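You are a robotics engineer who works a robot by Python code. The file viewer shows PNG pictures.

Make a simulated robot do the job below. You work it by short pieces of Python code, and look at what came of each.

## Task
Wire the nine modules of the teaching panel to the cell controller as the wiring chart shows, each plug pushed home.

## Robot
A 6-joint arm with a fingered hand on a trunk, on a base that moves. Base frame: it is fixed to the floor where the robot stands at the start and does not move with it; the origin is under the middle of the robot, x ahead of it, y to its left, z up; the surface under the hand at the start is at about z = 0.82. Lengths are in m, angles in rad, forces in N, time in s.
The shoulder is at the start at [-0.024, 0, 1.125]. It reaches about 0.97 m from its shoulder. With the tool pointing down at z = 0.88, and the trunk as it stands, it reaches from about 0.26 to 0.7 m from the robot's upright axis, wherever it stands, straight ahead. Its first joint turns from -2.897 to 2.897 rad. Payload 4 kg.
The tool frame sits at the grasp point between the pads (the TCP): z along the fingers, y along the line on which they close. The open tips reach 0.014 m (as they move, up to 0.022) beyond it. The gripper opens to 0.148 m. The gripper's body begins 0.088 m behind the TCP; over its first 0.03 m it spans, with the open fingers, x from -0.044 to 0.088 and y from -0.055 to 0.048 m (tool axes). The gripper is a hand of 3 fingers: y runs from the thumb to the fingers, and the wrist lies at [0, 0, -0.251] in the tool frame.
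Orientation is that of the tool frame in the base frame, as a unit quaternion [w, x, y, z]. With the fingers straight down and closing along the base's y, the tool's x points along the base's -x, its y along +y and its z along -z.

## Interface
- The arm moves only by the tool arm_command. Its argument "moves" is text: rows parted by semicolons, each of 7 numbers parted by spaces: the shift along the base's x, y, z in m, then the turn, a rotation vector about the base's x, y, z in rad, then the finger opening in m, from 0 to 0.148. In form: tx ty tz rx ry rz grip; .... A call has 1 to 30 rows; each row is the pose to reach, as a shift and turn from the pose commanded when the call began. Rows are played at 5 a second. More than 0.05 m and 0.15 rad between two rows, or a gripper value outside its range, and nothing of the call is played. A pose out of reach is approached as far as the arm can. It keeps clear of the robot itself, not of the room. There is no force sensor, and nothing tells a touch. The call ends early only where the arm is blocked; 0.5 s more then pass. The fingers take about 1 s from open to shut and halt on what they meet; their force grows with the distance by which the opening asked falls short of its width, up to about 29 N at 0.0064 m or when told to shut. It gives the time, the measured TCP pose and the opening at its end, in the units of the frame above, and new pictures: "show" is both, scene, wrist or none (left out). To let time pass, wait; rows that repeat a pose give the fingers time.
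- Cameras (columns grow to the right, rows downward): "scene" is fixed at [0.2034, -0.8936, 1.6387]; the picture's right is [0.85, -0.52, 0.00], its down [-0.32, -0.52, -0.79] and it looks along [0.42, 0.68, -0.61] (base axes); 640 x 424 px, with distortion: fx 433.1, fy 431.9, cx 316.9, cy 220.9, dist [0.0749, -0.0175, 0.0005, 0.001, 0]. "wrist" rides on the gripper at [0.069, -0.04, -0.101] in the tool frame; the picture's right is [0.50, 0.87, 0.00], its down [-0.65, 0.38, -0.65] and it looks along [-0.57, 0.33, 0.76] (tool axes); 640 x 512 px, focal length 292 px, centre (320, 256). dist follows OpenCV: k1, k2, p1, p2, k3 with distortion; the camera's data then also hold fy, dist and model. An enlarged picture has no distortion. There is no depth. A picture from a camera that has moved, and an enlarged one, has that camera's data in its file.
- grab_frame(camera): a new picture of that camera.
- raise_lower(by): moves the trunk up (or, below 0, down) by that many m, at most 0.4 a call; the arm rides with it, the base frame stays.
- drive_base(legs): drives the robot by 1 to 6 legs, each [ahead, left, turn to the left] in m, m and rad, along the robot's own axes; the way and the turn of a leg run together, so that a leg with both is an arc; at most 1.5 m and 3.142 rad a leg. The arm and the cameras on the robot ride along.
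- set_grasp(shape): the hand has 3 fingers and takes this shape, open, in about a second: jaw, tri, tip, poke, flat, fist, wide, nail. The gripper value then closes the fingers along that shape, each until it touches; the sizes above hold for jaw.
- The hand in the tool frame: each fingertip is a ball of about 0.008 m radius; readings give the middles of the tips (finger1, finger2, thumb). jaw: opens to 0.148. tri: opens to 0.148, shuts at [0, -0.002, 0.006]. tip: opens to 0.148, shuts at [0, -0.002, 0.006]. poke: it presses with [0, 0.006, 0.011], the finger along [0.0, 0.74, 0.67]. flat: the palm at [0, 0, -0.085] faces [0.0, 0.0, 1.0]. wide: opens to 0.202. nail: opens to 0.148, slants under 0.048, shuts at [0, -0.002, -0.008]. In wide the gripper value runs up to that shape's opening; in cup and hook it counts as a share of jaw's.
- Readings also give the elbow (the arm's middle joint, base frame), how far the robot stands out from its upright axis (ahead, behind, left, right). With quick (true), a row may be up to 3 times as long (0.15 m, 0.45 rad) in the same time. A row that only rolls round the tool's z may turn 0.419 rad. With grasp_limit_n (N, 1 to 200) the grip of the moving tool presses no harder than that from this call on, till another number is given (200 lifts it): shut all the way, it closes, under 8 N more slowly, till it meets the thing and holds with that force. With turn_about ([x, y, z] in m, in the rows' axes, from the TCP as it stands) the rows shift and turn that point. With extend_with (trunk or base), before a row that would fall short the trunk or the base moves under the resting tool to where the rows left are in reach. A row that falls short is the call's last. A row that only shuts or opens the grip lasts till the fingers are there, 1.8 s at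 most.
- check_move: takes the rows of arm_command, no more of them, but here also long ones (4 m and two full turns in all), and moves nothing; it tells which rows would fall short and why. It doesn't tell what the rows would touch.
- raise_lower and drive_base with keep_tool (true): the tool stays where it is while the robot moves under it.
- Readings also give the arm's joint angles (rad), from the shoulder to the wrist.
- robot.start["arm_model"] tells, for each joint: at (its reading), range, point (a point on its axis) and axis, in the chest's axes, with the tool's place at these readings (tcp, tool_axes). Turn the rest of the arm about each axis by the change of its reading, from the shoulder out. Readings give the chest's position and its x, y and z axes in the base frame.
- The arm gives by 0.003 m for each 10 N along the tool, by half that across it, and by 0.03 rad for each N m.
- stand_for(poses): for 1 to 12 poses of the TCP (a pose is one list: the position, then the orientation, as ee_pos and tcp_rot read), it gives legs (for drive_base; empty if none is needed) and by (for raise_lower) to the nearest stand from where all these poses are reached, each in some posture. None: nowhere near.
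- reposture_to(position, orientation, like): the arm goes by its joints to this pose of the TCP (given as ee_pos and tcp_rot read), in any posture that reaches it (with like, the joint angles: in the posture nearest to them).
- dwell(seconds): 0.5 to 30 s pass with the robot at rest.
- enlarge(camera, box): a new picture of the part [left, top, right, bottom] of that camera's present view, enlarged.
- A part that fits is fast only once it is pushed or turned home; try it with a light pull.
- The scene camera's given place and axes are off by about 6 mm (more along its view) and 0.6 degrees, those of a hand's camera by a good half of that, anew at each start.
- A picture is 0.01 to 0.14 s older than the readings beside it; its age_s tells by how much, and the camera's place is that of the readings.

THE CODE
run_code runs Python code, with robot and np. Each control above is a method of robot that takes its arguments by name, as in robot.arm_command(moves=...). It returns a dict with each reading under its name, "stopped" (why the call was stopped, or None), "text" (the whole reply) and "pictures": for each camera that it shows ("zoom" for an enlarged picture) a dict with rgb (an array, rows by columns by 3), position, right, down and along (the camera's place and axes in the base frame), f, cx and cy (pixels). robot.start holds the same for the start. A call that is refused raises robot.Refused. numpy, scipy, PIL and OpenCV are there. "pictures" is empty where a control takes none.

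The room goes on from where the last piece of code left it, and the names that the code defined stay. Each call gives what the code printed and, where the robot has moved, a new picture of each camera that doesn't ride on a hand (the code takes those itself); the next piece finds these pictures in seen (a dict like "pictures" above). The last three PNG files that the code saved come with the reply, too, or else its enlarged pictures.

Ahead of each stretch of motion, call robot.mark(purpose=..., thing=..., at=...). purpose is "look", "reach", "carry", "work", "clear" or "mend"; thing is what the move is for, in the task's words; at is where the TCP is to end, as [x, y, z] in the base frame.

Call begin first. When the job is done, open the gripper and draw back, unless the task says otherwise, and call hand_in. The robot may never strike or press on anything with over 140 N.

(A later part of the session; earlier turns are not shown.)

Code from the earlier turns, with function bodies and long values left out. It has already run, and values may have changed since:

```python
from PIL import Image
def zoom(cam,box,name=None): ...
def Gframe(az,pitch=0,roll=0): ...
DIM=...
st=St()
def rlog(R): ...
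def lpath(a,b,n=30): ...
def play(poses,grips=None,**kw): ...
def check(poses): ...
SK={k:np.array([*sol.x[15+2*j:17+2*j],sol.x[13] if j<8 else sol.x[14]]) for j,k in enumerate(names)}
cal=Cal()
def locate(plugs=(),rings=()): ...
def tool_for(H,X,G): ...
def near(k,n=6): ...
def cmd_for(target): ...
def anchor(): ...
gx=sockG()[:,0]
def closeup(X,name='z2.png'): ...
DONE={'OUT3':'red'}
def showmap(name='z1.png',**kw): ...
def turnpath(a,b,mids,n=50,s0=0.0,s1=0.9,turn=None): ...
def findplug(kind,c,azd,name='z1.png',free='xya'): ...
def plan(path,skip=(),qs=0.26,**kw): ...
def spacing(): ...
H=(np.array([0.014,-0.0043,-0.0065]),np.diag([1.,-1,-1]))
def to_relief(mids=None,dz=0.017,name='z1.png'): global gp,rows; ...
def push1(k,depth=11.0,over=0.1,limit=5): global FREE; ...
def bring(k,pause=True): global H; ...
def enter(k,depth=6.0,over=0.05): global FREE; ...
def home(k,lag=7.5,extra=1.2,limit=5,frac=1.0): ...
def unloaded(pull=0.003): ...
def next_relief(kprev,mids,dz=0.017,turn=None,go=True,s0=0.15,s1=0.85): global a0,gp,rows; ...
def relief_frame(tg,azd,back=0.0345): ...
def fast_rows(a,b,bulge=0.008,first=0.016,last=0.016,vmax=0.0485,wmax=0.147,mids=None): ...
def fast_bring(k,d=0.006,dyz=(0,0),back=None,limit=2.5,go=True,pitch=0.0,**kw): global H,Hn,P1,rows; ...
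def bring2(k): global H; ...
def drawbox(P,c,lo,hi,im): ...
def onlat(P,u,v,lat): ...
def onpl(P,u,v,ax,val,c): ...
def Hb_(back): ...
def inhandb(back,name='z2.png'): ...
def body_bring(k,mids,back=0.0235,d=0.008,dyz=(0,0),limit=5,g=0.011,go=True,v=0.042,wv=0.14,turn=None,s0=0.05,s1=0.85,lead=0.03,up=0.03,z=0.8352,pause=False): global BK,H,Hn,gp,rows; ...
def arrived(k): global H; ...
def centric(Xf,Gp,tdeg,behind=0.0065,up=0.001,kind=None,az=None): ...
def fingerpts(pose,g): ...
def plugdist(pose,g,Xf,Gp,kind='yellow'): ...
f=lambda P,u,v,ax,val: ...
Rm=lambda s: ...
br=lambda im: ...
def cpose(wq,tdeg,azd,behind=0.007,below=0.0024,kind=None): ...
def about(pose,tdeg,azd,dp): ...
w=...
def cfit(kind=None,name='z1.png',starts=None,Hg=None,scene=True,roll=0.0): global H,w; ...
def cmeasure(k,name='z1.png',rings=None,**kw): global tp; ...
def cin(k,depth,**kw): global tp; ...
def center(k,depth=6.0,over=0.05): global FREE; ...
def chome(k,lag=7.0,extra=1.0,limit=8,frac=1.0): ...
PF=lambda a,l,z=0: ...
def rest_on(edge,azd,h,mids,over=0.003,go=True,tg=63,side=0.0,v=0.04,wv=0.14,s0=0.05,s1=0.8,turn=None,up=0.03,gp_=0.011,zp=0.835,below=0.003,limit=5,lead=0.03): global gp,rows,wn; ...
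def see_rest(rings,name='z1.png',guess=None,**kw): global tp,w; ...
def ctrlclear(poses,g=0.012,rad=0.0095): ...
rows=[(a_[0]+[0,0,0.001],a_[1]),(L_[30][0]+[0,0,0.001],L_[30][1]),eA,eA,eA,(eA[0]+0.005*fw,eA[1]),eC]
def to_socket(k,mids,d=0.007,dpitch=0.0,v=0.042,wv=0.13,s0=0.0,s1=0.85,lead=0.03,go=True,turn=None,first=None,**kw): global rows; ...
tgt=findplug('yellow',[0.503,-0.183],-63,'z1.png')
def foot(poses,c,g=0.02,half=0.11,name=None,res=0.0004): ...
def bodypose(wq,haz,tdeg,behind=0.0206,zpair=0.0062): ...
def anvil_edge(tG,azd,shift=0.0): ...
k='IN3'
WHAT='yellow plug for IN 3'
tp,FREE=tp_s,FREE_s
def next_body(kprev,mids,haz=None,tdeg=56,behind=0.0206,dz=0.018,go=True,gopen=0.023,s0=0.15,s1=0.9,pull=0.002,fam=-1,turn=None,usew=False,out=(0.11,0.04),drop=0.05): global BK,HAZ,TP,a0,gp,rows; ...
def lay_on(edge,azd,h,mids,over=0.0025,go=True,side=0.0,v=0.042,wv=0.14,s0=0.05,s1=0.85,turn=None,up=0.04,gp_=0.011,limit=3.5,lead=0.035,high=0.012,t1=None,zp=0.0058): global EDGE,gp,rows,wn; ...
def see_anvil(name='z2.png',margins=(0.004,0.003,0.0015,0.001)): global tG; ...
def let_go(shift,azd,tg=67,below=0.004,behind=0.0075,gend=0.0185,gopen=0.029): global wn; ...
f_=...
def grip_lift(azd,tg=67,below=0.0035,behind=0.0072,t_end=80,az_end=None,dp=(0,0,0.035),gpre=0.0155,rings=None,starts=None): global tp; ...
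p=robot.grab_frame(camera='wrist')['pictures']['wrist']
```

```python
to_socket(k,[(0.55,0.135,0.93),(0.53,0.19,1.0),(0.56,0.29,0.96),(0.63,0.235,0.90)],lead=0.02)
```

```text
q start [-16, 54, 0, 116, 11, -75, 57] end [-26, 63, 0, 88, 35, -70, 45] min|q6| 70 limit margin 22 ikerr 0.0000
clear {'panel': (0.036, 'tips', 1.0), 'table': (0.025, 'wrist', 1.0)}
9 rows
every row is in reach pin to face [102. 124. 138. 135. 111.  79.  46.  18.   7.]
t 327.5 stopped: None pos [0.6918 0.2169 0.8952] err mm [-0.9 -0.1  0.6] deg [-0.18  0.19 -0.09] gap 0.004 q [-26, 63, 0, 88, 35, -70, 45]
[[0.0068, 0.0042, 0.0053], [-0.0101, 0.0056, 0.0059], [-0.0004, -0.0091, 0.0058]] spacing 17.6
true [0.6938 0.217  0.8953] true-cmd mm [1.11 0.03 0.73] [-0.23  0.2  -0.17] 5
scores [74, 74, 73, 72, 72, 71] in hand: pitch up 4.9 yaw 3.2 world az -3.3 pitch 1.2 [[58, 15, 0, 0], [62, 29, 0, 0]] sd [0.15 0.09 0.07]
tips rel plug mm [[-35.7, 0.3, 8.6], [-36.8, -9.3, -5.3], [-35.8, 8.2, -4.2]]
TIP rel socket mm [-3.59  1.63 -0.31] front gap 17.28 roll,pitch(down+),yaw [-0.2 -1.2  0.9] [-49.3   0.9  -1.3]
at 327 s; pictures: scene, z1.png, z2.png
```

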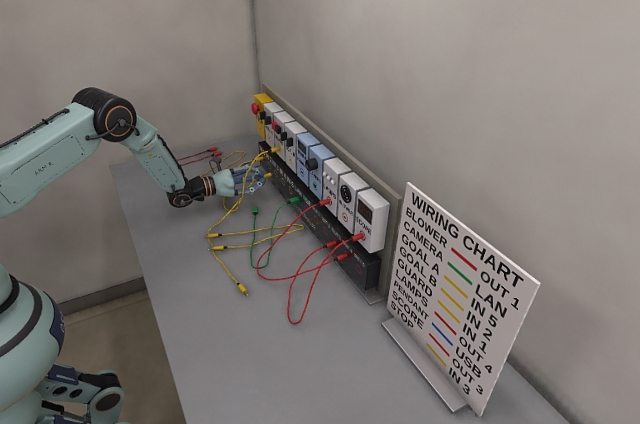

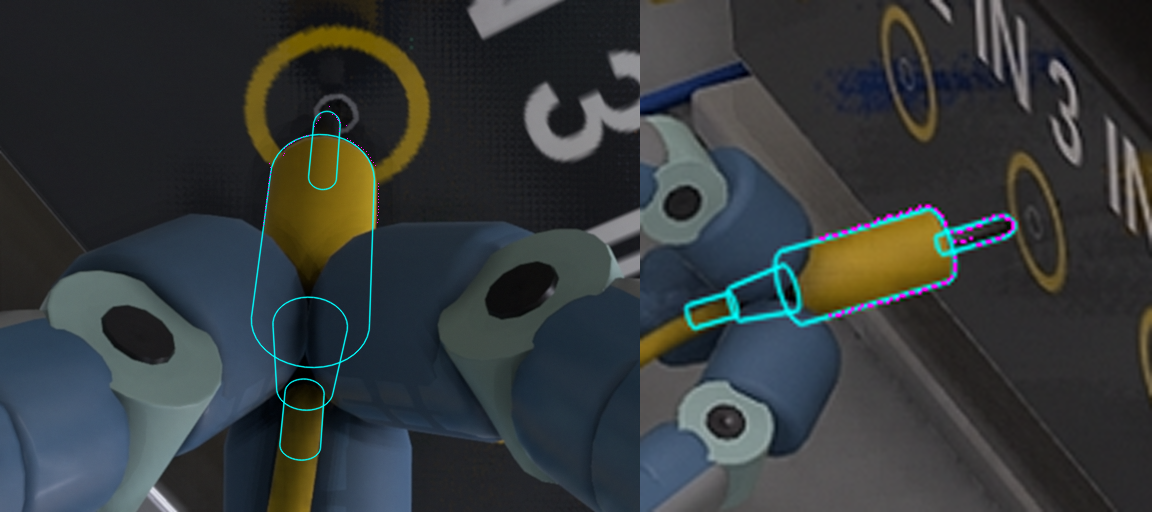

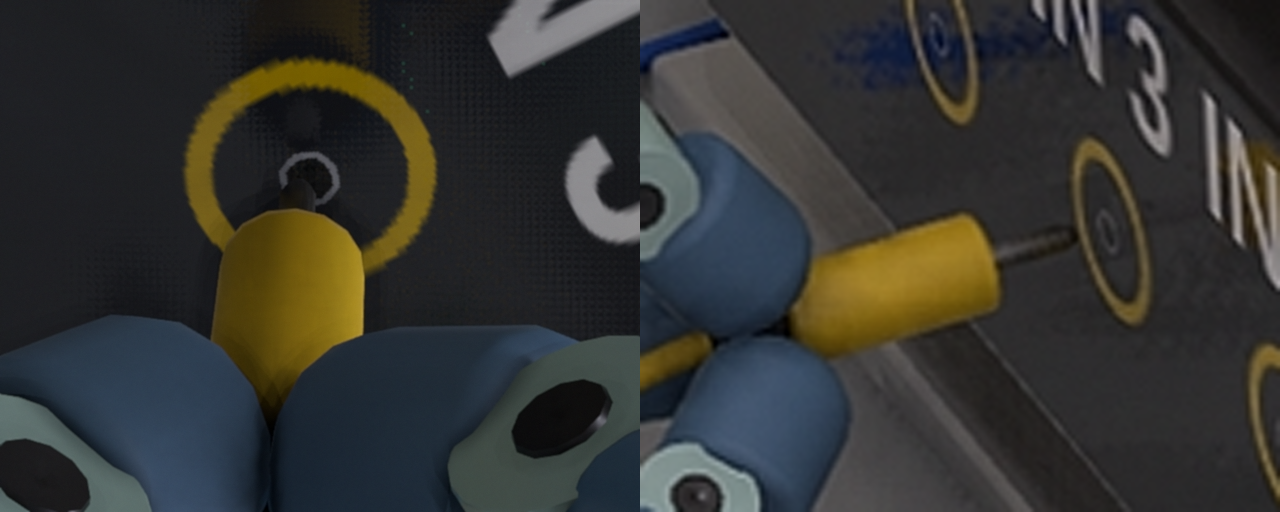

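```python
center(k,depth=6.5)
```

```text
t 328.7 stopped: None pos [0.7015 0.2148 0.8942] err mm [-1.2  0.  -1. ] deg [-0.09  0.2  -0.02] gap 0.0039 q [-26, 64, 0, 87, 35, -69, 44]
[[0.0077, 0.0053, 0.0048], [-0.0101, 0.0056, 0.0059], [0.0002, -0.009, 0.0063]]
true [0.7024 0.2146 0.8962] true-cmd mm [-0.32 -0.21  1.05] [-0.25  0.18 -0.12] 5
true [0.7024 0.2146 0.8962] true-cmd mm [-0.31 -0.21  1.05] [-0.25  0.18 -0.12] 5
yellow front [0.7434 0.2111 0.8959] az -4.5 pitch 2.1 roll 0.0 res 0.12 [[51, 0, 0, 0], [58, 0, 0, 0]] sd mm [0.21 0.22 0.14] deg [0.  1.  1.6] {}
tips rel plug mm [[-35.5, -0.7, 10.6], [-36.2, -9.8, -4.6], [-35.0, 7.9, -3.1]]
TIP rel socket mm [ 4.63 -0.71  0.7 ] front gap 9.06 roll,pitch(down+),yaw [ 0.  -2.1 -0.3]
lag 1.4 (array([ 4.632 , -0.7144,  0.6967]), array([-41.0378,  -0.5022,  -0.9528]))
at 329 s; pictures: scene, z1.png, z2.png
```

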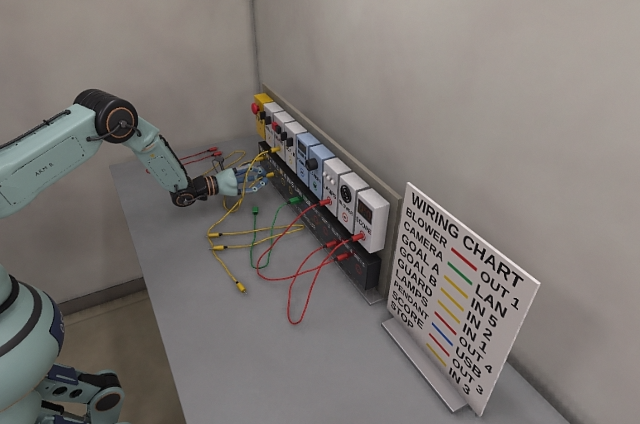

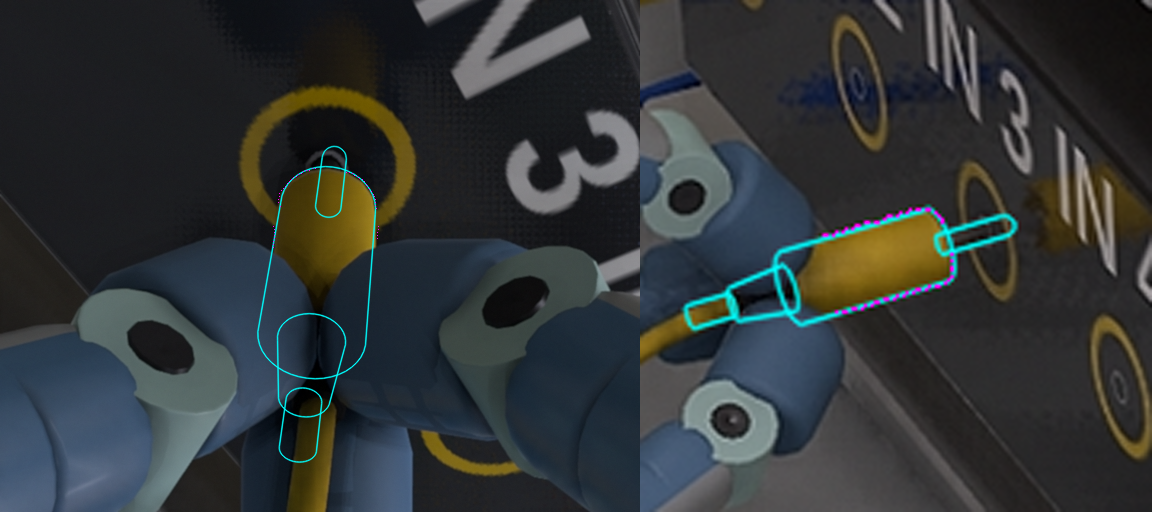

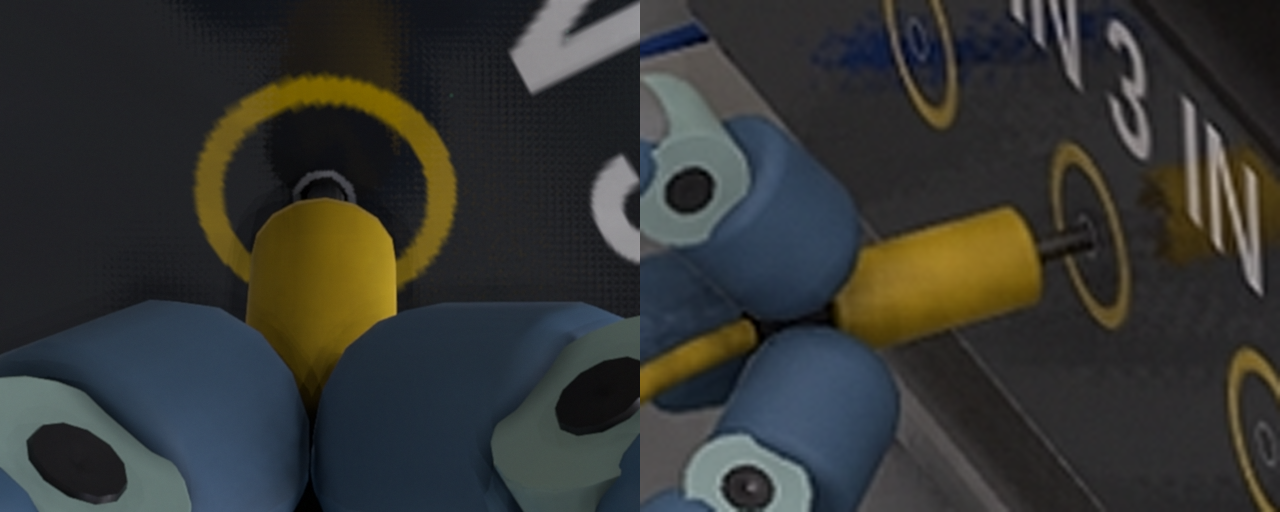

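```python
st.g=0.0;chome(k,lag=7.5,extra=1.8,limit=6)
tp_s,FREE_s=tp,FREE
im,g=showmap('z3.png',x0=0.27,x1=0.85,y0=-0.35,y1=0.5)
```

```text
advance 17.3 tail [0.5 1. ] side -1.7
t 329.8 stopped: None pos [0.7124 0.215  0.8954] err mm [-7.4  2.7 -0.7] deg [-0.18  0.07  0.11] gap 0.0036 q [-25, 64, 0, 84, 34, -67, 44]
[[0.0067, 0.0039, 0.0048], [-0.0092, 0.0054, 0.0045], [0.0002, -0.009, 0.0063]]
true [0.7135 0.2145 0.8972] true-cmd mm [-6.29  2.16  1.05] [-0.3   0.07 -0.  ] 6
true [0.7135 0.2145 0.8972] true-cmd mm [-6.29  2.16  1.05] [-0.3   0.07 -0.01] 6
yellow front [0.7534 0.2111 0.8955] az 2.9 pitch -4.1 roll 0.3 res 0.14 [[54, 0, 0, 0], [49, 0, 0, 0]] sd mm [0.29 0.21 0.15] deg [0.  1.7 2.4] {}
tips rel plug mm [[-35.0, 4.6, 6.6], [-36.7, -4.5, -6.4], [-32.1, 12.2, -5.4]]
TIP rel socket mm [14.48  1.78 -1.12] front gap -0.92 roll,pitch(down+),yaw [0.  4.1 7.1]
lag 7.5 (array([14.4834,  1.7823, -1.1227]), array([-30.7465,  -3.8943,   2.1217]))
at 330 s; pictures: scene, z1.png, z2.png, z3.png
```

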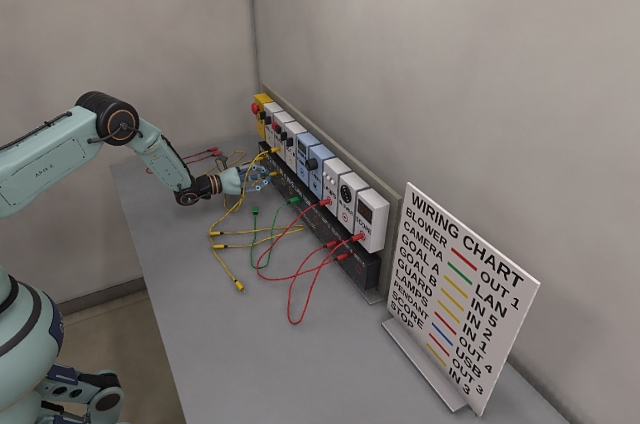

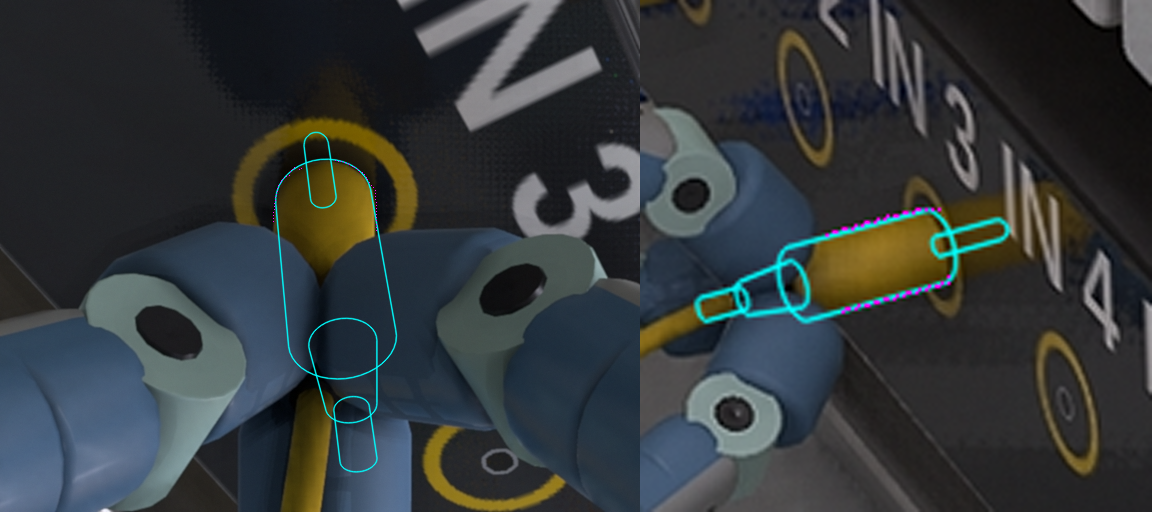

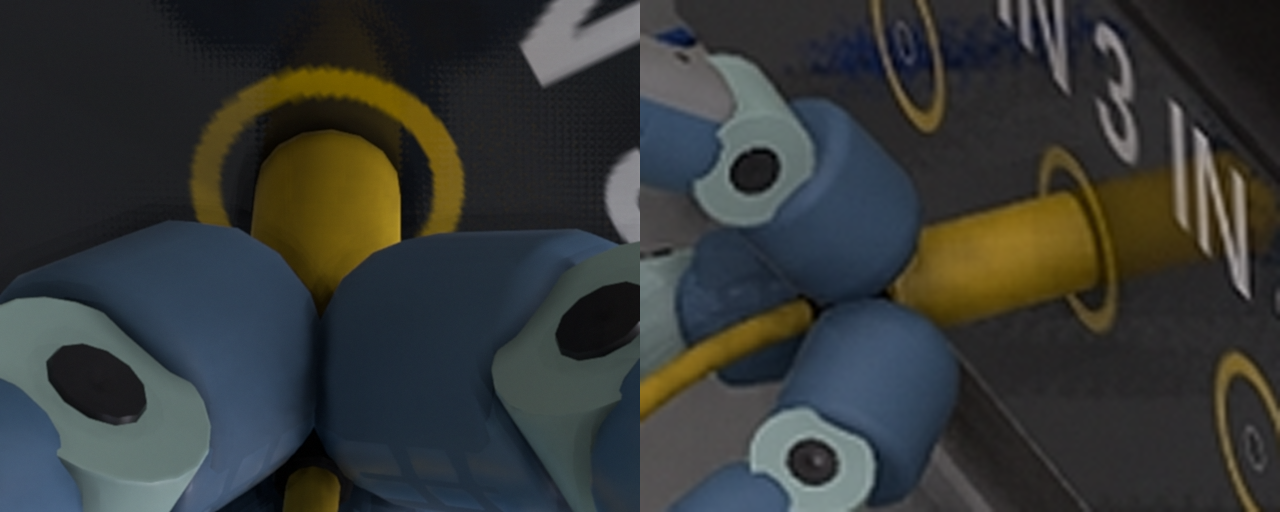

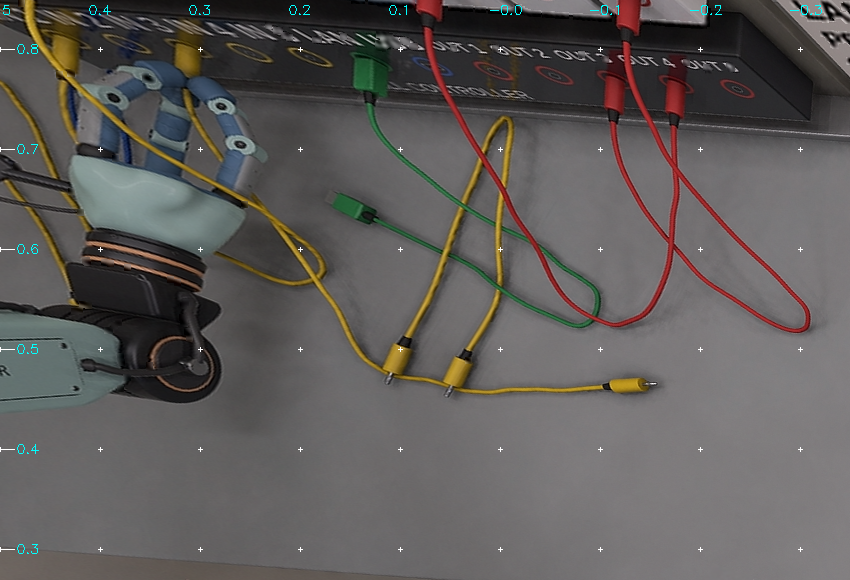

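```python
DONE['IN3']='yellow';kprev='IN3';k='STOP';WHAT='yellow plug for STOP'
tgt=findplug('yellow',[0.464,-0.125],-90,'z1.png');tG=findplug('green',[0.641,0.147],62,'z2.png')
Image.fromarray(foot([bodypose(tgt,-80,54,zpair=0.008)],(0.47,-0.08))).save('z3.png')
next_body(kprev,[(0.53,0.2,1.0),(0.47,-0.05,1.0)],haz=-80,tdeg=54,go=False,out=(0.14,0.04),s0=0.25)
```

```text
yellow front [ 0.466  -0.143   0.8273] az -86.1 pitch -0.0 roll 0.0 res 0.08 [[95, 0, 13, 0]] sd mm [0.13 0.1  0.01] deg [0.  0.  0.2] {}
green front [0.6478 0.1585 0.8274] az 62.9 pitch -0.0 roll 0.0 res 0.08 [[77, 0, 4, 0]] sd mm [0.19 0.11 0.01] deg [0.  0.  0.3] {}
q start [-25, 64, 0, 85, 35, -68, 44] end [-9, 46, 0, 109, 101, -57, 39] min|q6| 57 limit margin 29 ikerr 0.0000
clear {'panel': (0.019, 'tips', 0.0), 'board': (0.059, 'tips', 0.0), 'table': (0.026, 'wrist', 0.0)}
16 rows
every row is in reach
[[0.691, 0.216, 0.901], [0.654, 0.217, 0.914], [0.618, 0.209, 0.929], [0.589, 0.192, 0.943], [0.567, 0.17, 0.953], [0.549, 0.145, 0.959], [0.534, 0.117, 0.963], [0.52, 0.087, 0.965], [0.508, 0.055, 0.963], [0.497, 0.022, 0.958], [0.488, -0.012, 0.95], [0.479, -0.046, 0.937], [0.472, -0.078, 0.918], [0.467, -0.107, 0.892], [0.465, -0.121, 0.865], [0.465, -0.123, 0.853]]
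at 330 s; pictures: scene, z1.png, z2.png, z3.png
```

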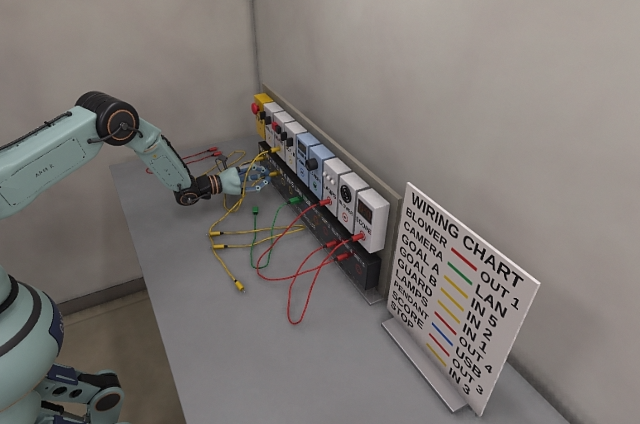

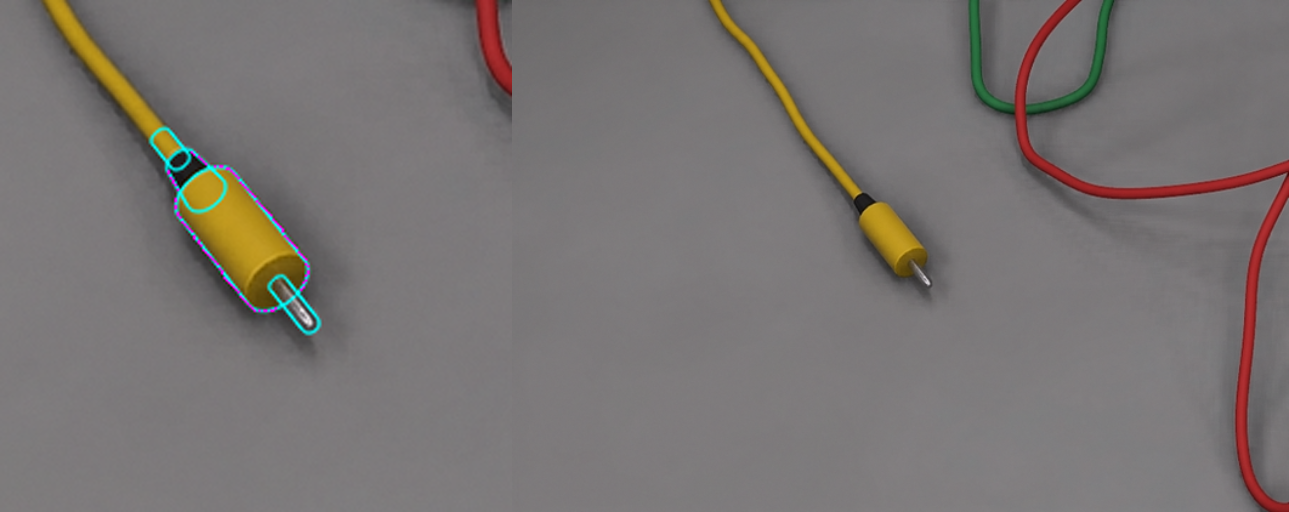

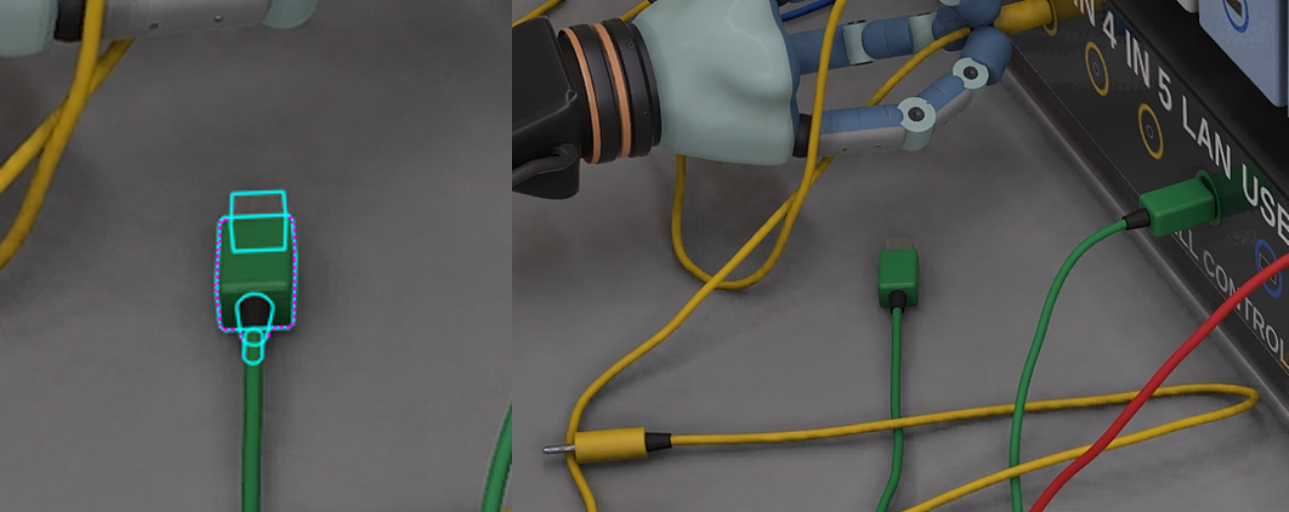

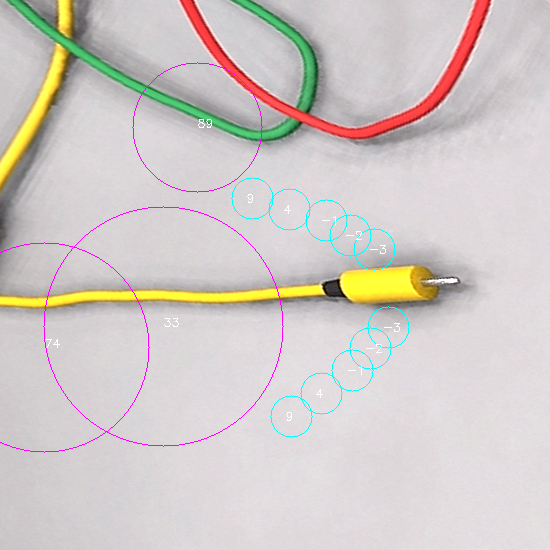

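```python
tp,FREE=tp_s,FREE_s
next_body(kprev,[(0.53,0.22,1.0),(0.47,-0.05,1.0)],haz=-80,tdeg=54,out=(0.15,0.04),s0=0.25)
im,g=showmap('z3.png',x0=0.27,x1=0.85,y0=-0.35,y1=0.5)
```

```text
q start [-25, 64, 0, 85, 35, -68, 44] end [-9, 46, 0, 109, 101, -57, 39] min|q6| 57 limit margin 30 ikerr 0.0000
clear {'panel': (0.019, 'tips', 0.0), 'board': (0.059, 'tips', 0.0), 'table': (0.026, 'wrist', 0.0)}
16 rows
every row is in reach
t 330.6 stopped: None pos [0.711  0.2148 0.8959] err mm [ 1.  -0.3 -0.2] deg [-0.08  0.12  0.01] gap 0.0031 q [-25, 64, 0, 85, 35, -68, 44]
t 335.1 stopped: None pos [ 0.4648 -0.1234  0.8537] err mm [ 0.1 -0.3  0.6] deg [ 0.03 -0.26 -0.06] gap 0.0226 q [-9, 45, 0, 110, 101, -57, 39]
IN3 front gap mm -0.06 [74, 0, 19, 0]
yellow front [ 0.4647 -0.142   0.8273] az -86.2 pitch -0.0 roll -0.0 res 0.02 [[97, 0, 24, 0]] sd mm [0.1  0.07 0.01] deg [0.  0.  0.2] {}
yellow front [ 0.4659 -0.1428  0.8273] az -86.2 pitch -0.0 roll 0.0 res 0.10 [[78, 0, 6, 0]] sd mm [0.15 0.12 0.01] deg [0.  0.  0.3] {}
yellow front [ 0.4656 -0.1426  0.8273] az -86.2 pitch -0.0 roll -0.0 res 0.02 [[97, 0, 24, 0]] sd mm [0.1  0.07 0.01] deg [0.  0.  0.2] {}
true-cmd [ 0.6 -0.8  0.7]
tips rel plug mm [[-2.9, 2.2, 38.3], [-17.6, -16.7, 15.1], [-21.8, 18.1, 15.3]]
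at 335 s; pictures: scene, z1.png, z2.png, z3.png
```

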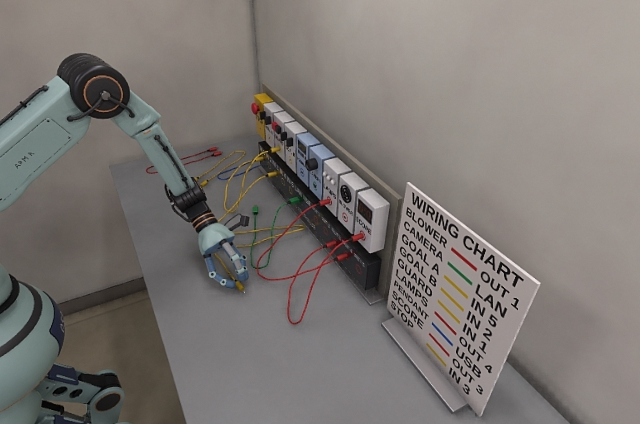

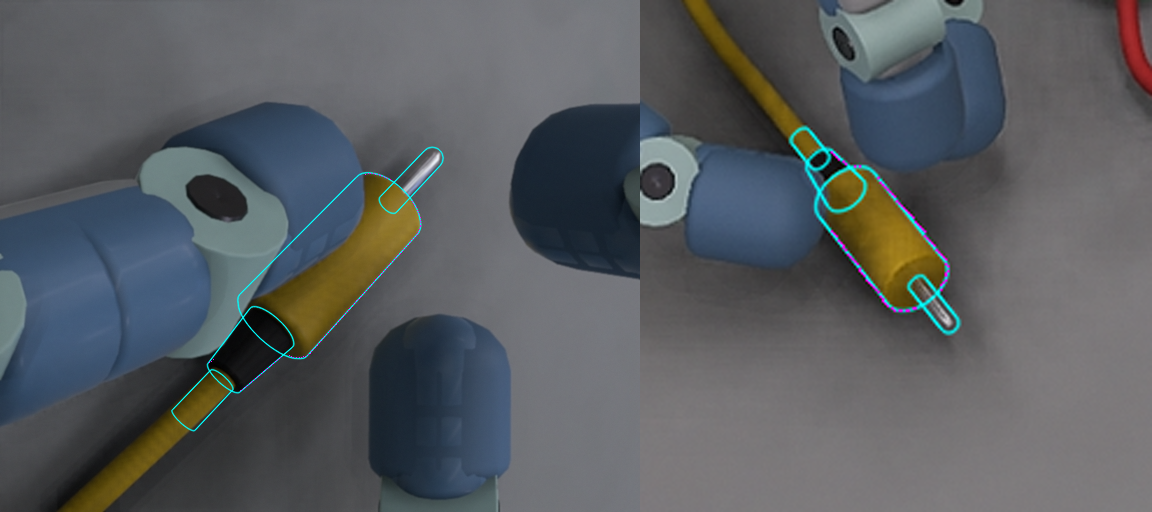

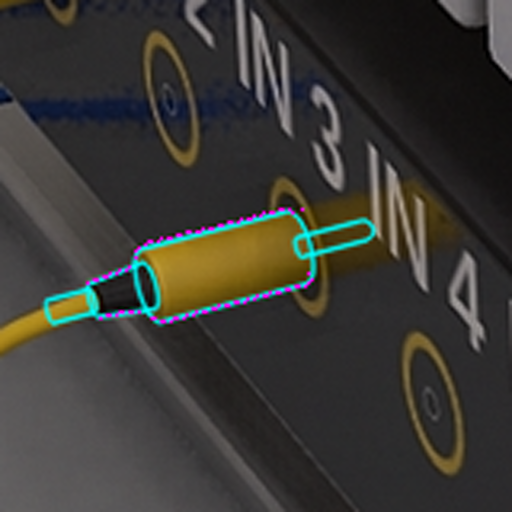

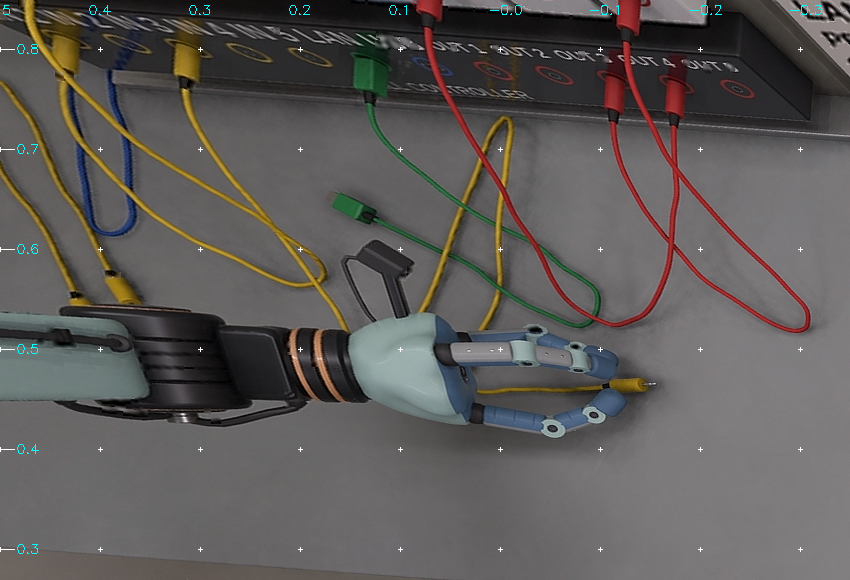

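```python
e=anvil_edge(tG,6,0.002)
if lay_on(e,6,0.013,[(0.39,-0.11,0.90),(0.38,0.08,0.95),(0.50,0.19,0.91)],over=0.0045,s1=0.9):
    see_rest(near('IN5',6),starts=[(0,0),(6,0),(0,10),(0,-10),(-6,0)]);f_=see_anvil()
```

```text
supported length 19.6 mm
q start [-9, 47, 0, 109, 100, -57, 40] end [-15, 46, 0, 107, 15, -36, 52] min|q6| 36 limit margin 12 ikerr 0.0000
clear {'table': (0.038, 'palm', 0.0)}
14 rows
every row is in reach [ 0.4638 -0.1219  0.8351] [0.6362 0.1476 0.8498]
t 336.9 stopped: None pos [ 0.4646 -0.1211  0.8377] err mm [0.8 0.8 2.6] deg [ 0.05 -0.36  0.1 ] gap 0.0162 q [-10, 48, 0, 109, 100, -57, 42]
[[0.0084, 0.0047, 0.0039], [-0.0115, 0.0082, 0.0052], [0.0002, -0.0136, 0.0057]] spacing 24.7
t 340.6 stopped: None pos [0.6359 0.149  0.8506] err mm [-0.3  1.4  0.8] deg [ 0.08 -0.1   0.01] gap 0.0137 q [-15, 47, 0, 106, 15, -36, 52]
[[0.0079, 0.0041, 0.003], [-0.0118, 0.0082, 0.0048], [0.0002, -0.0129, 0.0046]] spacing 24.3
true [0.6368 0.1486 0.8514] true-cmd mm [0.53 1.   1.54] [-0.01 -0.09 -0.05] 4
scores [121, 120, 120, 120, 120] front [0.6589 0.1491 0.8407] az 4.0 pitch 1.0 roll 0.1 shoulder in panel frame [-116.3  123.4   19.4]
tips rel plug mm [[-14.2, 1.8, 16.3], [-21.3, -11.9, 3.3], [-22.4, 12.3, 3.2]]
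green front [0.6484 0.1584 0.8274] az 62.1 pitch 0.0 roll 0.0 res 0.11 [[33, 0, 17, 0], [14, 0, 5, 0]] sd mm [0.19 0.22 0.01] deg [0.  0.  0.4] {}
plug front/shoulder rel anvil centre [array([ 10.6, -13.7,  13.4]), array([-4.2, 10.1, 12.9])]
at 341 s; pictures: scene, z1.png, z2.png
```

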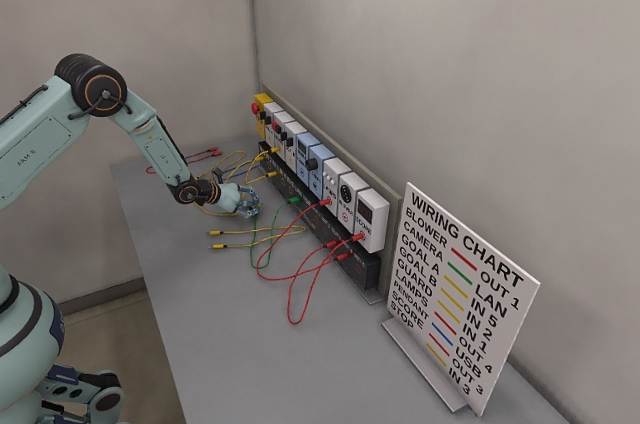

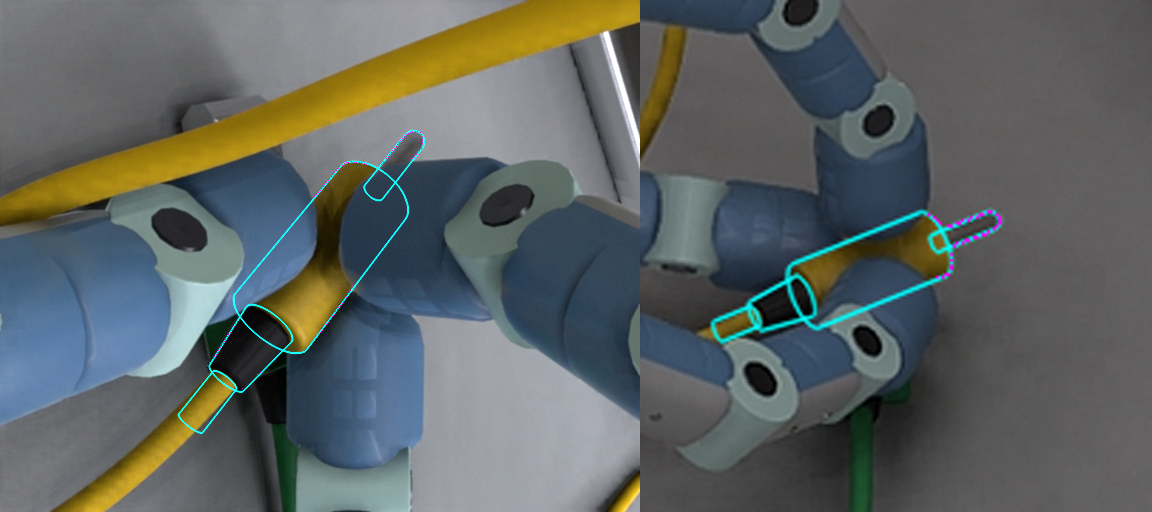

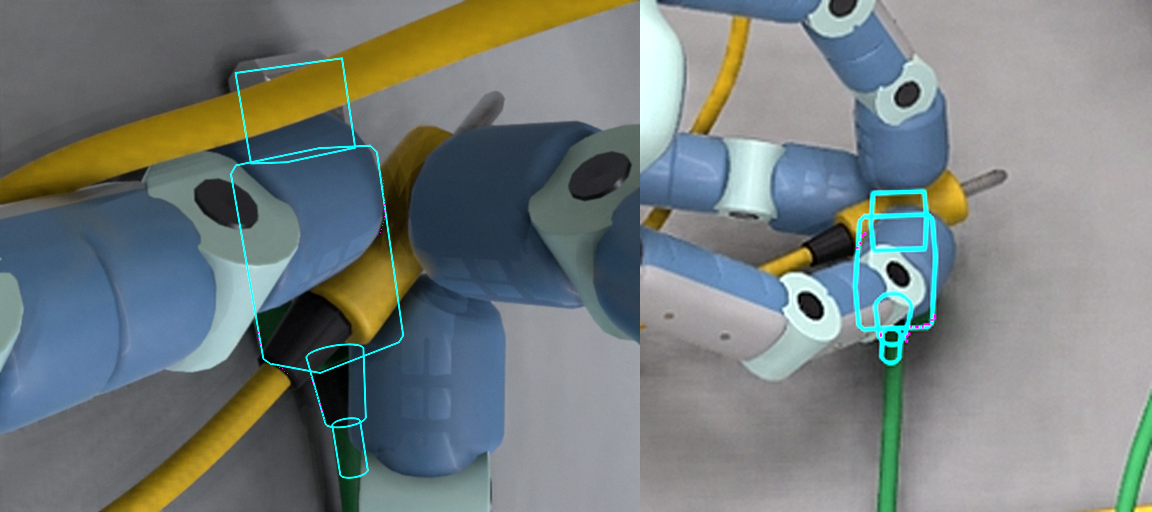

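```python
tG=dict(f_,kind='green')
if let_go([0,0,0],-5,tg=64): see_rest(near('IN5',6));f_=see_anvil()
```

```text
t 343.7 stopped: None pos [0.621  0.1477 0.8427] err mm [ 0.1  1.9 -0.2] deg [ 0.11 -0.01 -0.21] gap 0.0197 q [-21, 52, 0, 108, 30, -54, 51]
[[0.0113, 0.0059, 0.0047], [-0.0133, 0.0071, 0.0041], [-0.0003, -0.0137, 0.0036]]
true [0.6213 0.1469 0.8436] true-cmd mm [0.41 1.04 0.77] [-0.02  0.05 -0.15] 4
scores [111, 110, 43, 17, 12] front [0.6615 0.1307 0.8401] az -21.7 pitch -0.1 roll 2.0 shoulder in panel frame [-111.4  117.6   19.3]
tips rel plug mm [[-34.2, 3.9, 12.7], [-39.6, -12.3, -5.1], [-46.6, 11.2, -4.9]]
green front [0.6473 0.1591 0.8274] az 62.2 pitch 0.0 roll -0.0 res 0.12 [[61, 0, 6, 0], [22, 0, 2, 0]] sd mm [0.14 0.16 0.01] deg [0.  0.  0.8] {}
plug front/shoulder rel anvil centre [array([ -4.6, -25.8,  12.7]), array([-7.5,  2. , 12.8])]
at 344 s; pictures: scene, z1.png, z2.png
```

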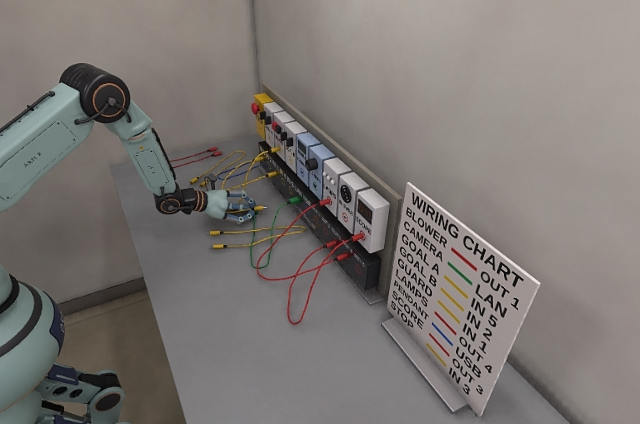

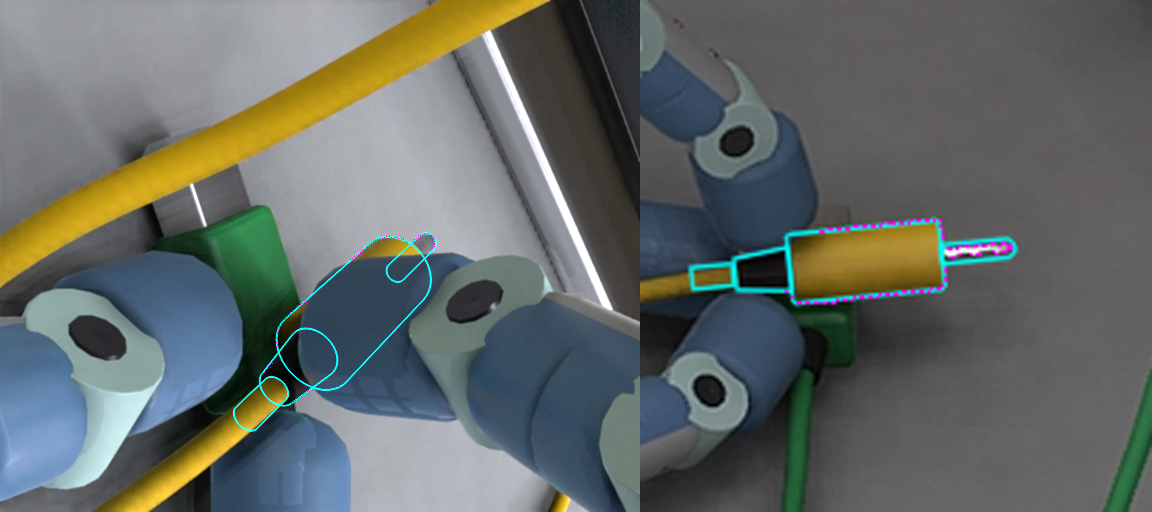

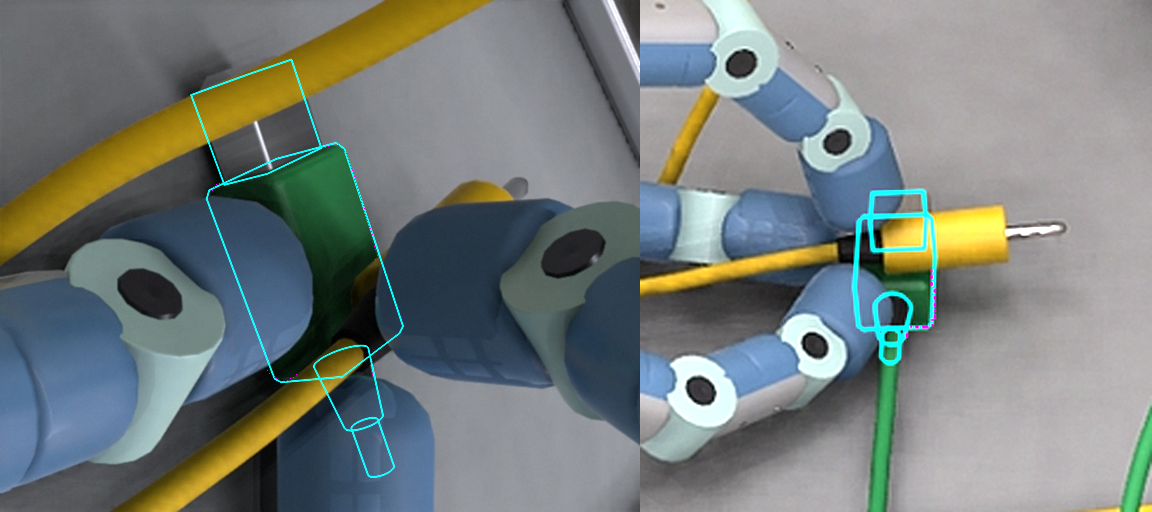

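```python
tG=dict(f_,kind='green')
grip_lift(-16,tg=64,below=0.004,behind=0.0112,t_end=76,az_end=-12,dp=(-0.02,0.0,0.035),rings=near('IN5',6),starts=[(0,0),(8,0),(15,0),(8,8),(8,-8),(15,-8)])
```

```text
adjust [ 1.8 -1.1  0.7] 2 rows
t 345.8 stopped: None pos [0.6225 0.1471 0.8436] err mm [-0.2  2.4  0.1] deg [ 0.12  0.05 -0.13] gap 0.0031 q [-25, 54, 0, 103, 48, -54, 44]
[[0.0103, 0.0062, 0.0071], [-0.0094, 0.006, 0.0058], [-0.0001, -0.0107, 0.0068]] spacing 19.1
t 347.0 stopped: None pos [0.6025 0.1447 0.8774] err mm [ 0.3  0.2 -0.1] deg [-0.07  0.13  0.01] gap 0.0049 q [-25, 54, 0, 110, 39, -71, 52]
[[0.0072, 0.0036, 0.0044], [-0.0088, 0.0041, 0.006], [0.0001, -0.0096, 0.0055]] spacing 16.3
true [0.6036 0.1457 0.8779] true-cmd mm [1.41 1.18 0.45] [-0.24  0.13  0.01] 5
scores [138, 138, 138, 137, 137, 136] in hand: pitch up 2.3 yaw -4.9 world az -17.0 pitch -11.7 [[63, 4, 0, 0], [81, 32, 0, 0]] sd [0.12 0.09 0.07]
tips rel plug mm [[-43.1, 1.0, 8.2], [-41.4, -7.4, -5.4], [-43.2, 8.8, -4.7]]
at 348 s; pictures: scene, z1.png, z2.png
```

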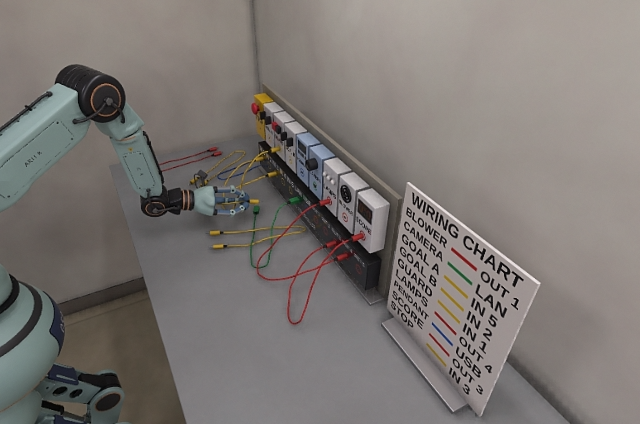

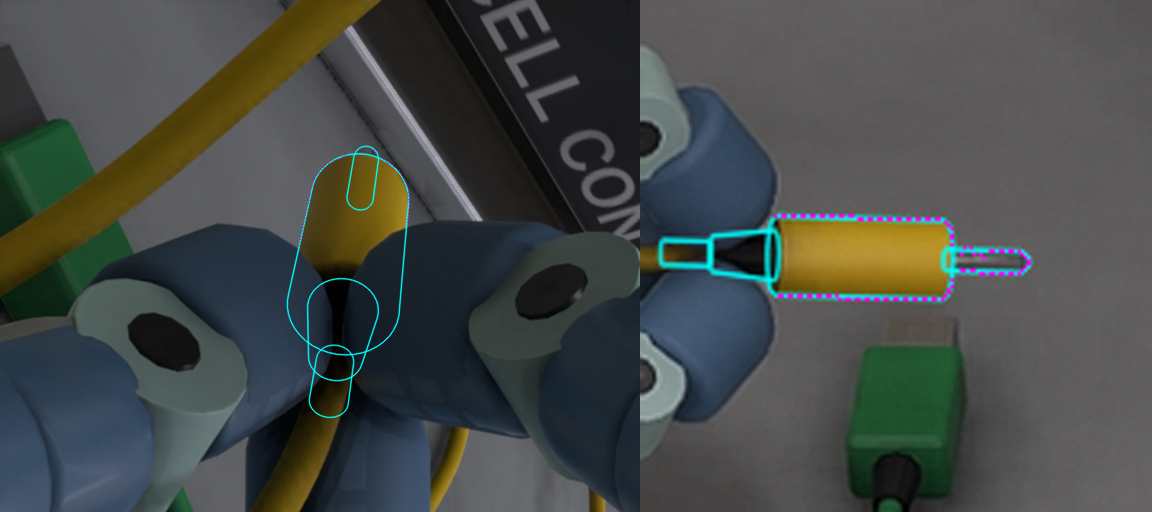

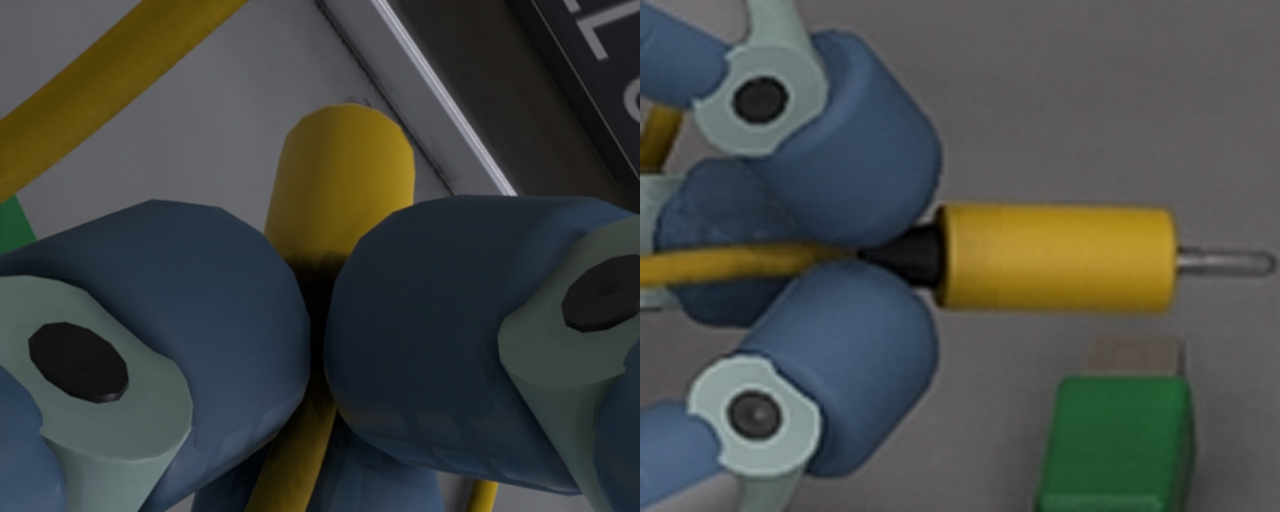

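```python
st.g=0.0
def to_socket(k,mids,d=0.007,dpitch=0.0,v=0.042,wv=0.13,s0=0.0,s1=0.85,lead=0.03,go=True,turn=None,limit=None,**kw):
    global rows
    kind=tgt['kind'];anchor();G_=Gframe(cal.az,np.radians(dpitch));Xt=SK[k]-d*gx-DIM[kind]['pl']*G_[:,0]
    e_=cmd_for(tool_for(H,Xt,G_));a_=(st.p.copy(),st.R.copy())
    path=turnpath(a_,e_,[np.array(m) for m in mids]+[e_[0]-lead*gx],s0=s0,s1=s1,turn=turn,n=60)
    rows=plan(path,v=v,w=wv);c_=check(rows).split('\n')[0]
    tipd=[-(p_+R_@(H[0]+DIM[kind]['pl']*H[1][:,0])-SK[k])@gx*1000 for p_,R_ in rows];print(c_,'pin to face',np.round(tipd,0))
    if not go or 'every row' not in c_ or min(tipd)<2.5: print([np.round(p_,3).tolist() for p_,_ in rows]);return
    robot.mark(purpose='carry',thing=WHAT,at=[float(x) for x in e_[0]])
    r=play(rows,**({'grasp_limit_n':limit} if limit else {}));print(r['fingertips'],'spacing %.1f'%spacing());e=cmeasure(k,**kw);closeup(SK[k]-0.015*gx);return e
to_socket(k,[(0.555,0.135,0.93),(0.54,0.2,1.02),(0.60,0.32,1.02)],d=0.009,lead=0.025,limit=2.5)
```

```text
q start [-25, 54, 0, 110, 39, -71, 52] end [-35, 54, 0, 86, 39, -62, 35] min|q6| 62 limit margin 27 ikerr 0.0000
clear {'panel': (0.048, 'tips', 1.0), 'knobs': (0.05, 'tips', 1.0), 'table': (0.035, 'palm', 0.0)}
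10 rows
every row is in reach pin to face [ 97. 114. 122. 121. 112.  97.  76.  48.  21.  10.]
t 350.2 stopped: None pos [0.6886 0.3316 1.0066] err mm [-0.7  0.9  1.1] deg [0.04 0.15 0.1 ] gap 0.0002 q [-35, 53, 0, 86, 39, -62, 36]
[[0.0071, 0.0039, 0.0057], [-0.0086, 0.0046, 0.0066], [-0.0001, -0.0076, 0.0074]] spacing 14.9
true [0.6905 0.331  1.0069] true-cmd mm [1.25 0.25 1.39] [ 0.    0.09 -0.01] 5
scores [67, 63, 60, -165, -176, -179] in hand: pitch up -5.5 yaw -3.1 world az -2.5 pitch -7.9 [[3, 5, 0, 0], [76, 26, 0, 0]] sd [0.16 0.26 0.14]
tips rel plug mm [[-44.5, 2.4, 7.5], [-41.8, -6.0, -5.6], [-42.0, 8.8, -4.3]]
TIP rel socket mm [-7.96 -0.88 -6.27] front gap 21.53 roll,pitch(down+),yaw [-0.5  7.9  1.8] [-53.2  -2.3   0. ]
at 351 s; pictures: scene, z1.png, z2.png
```

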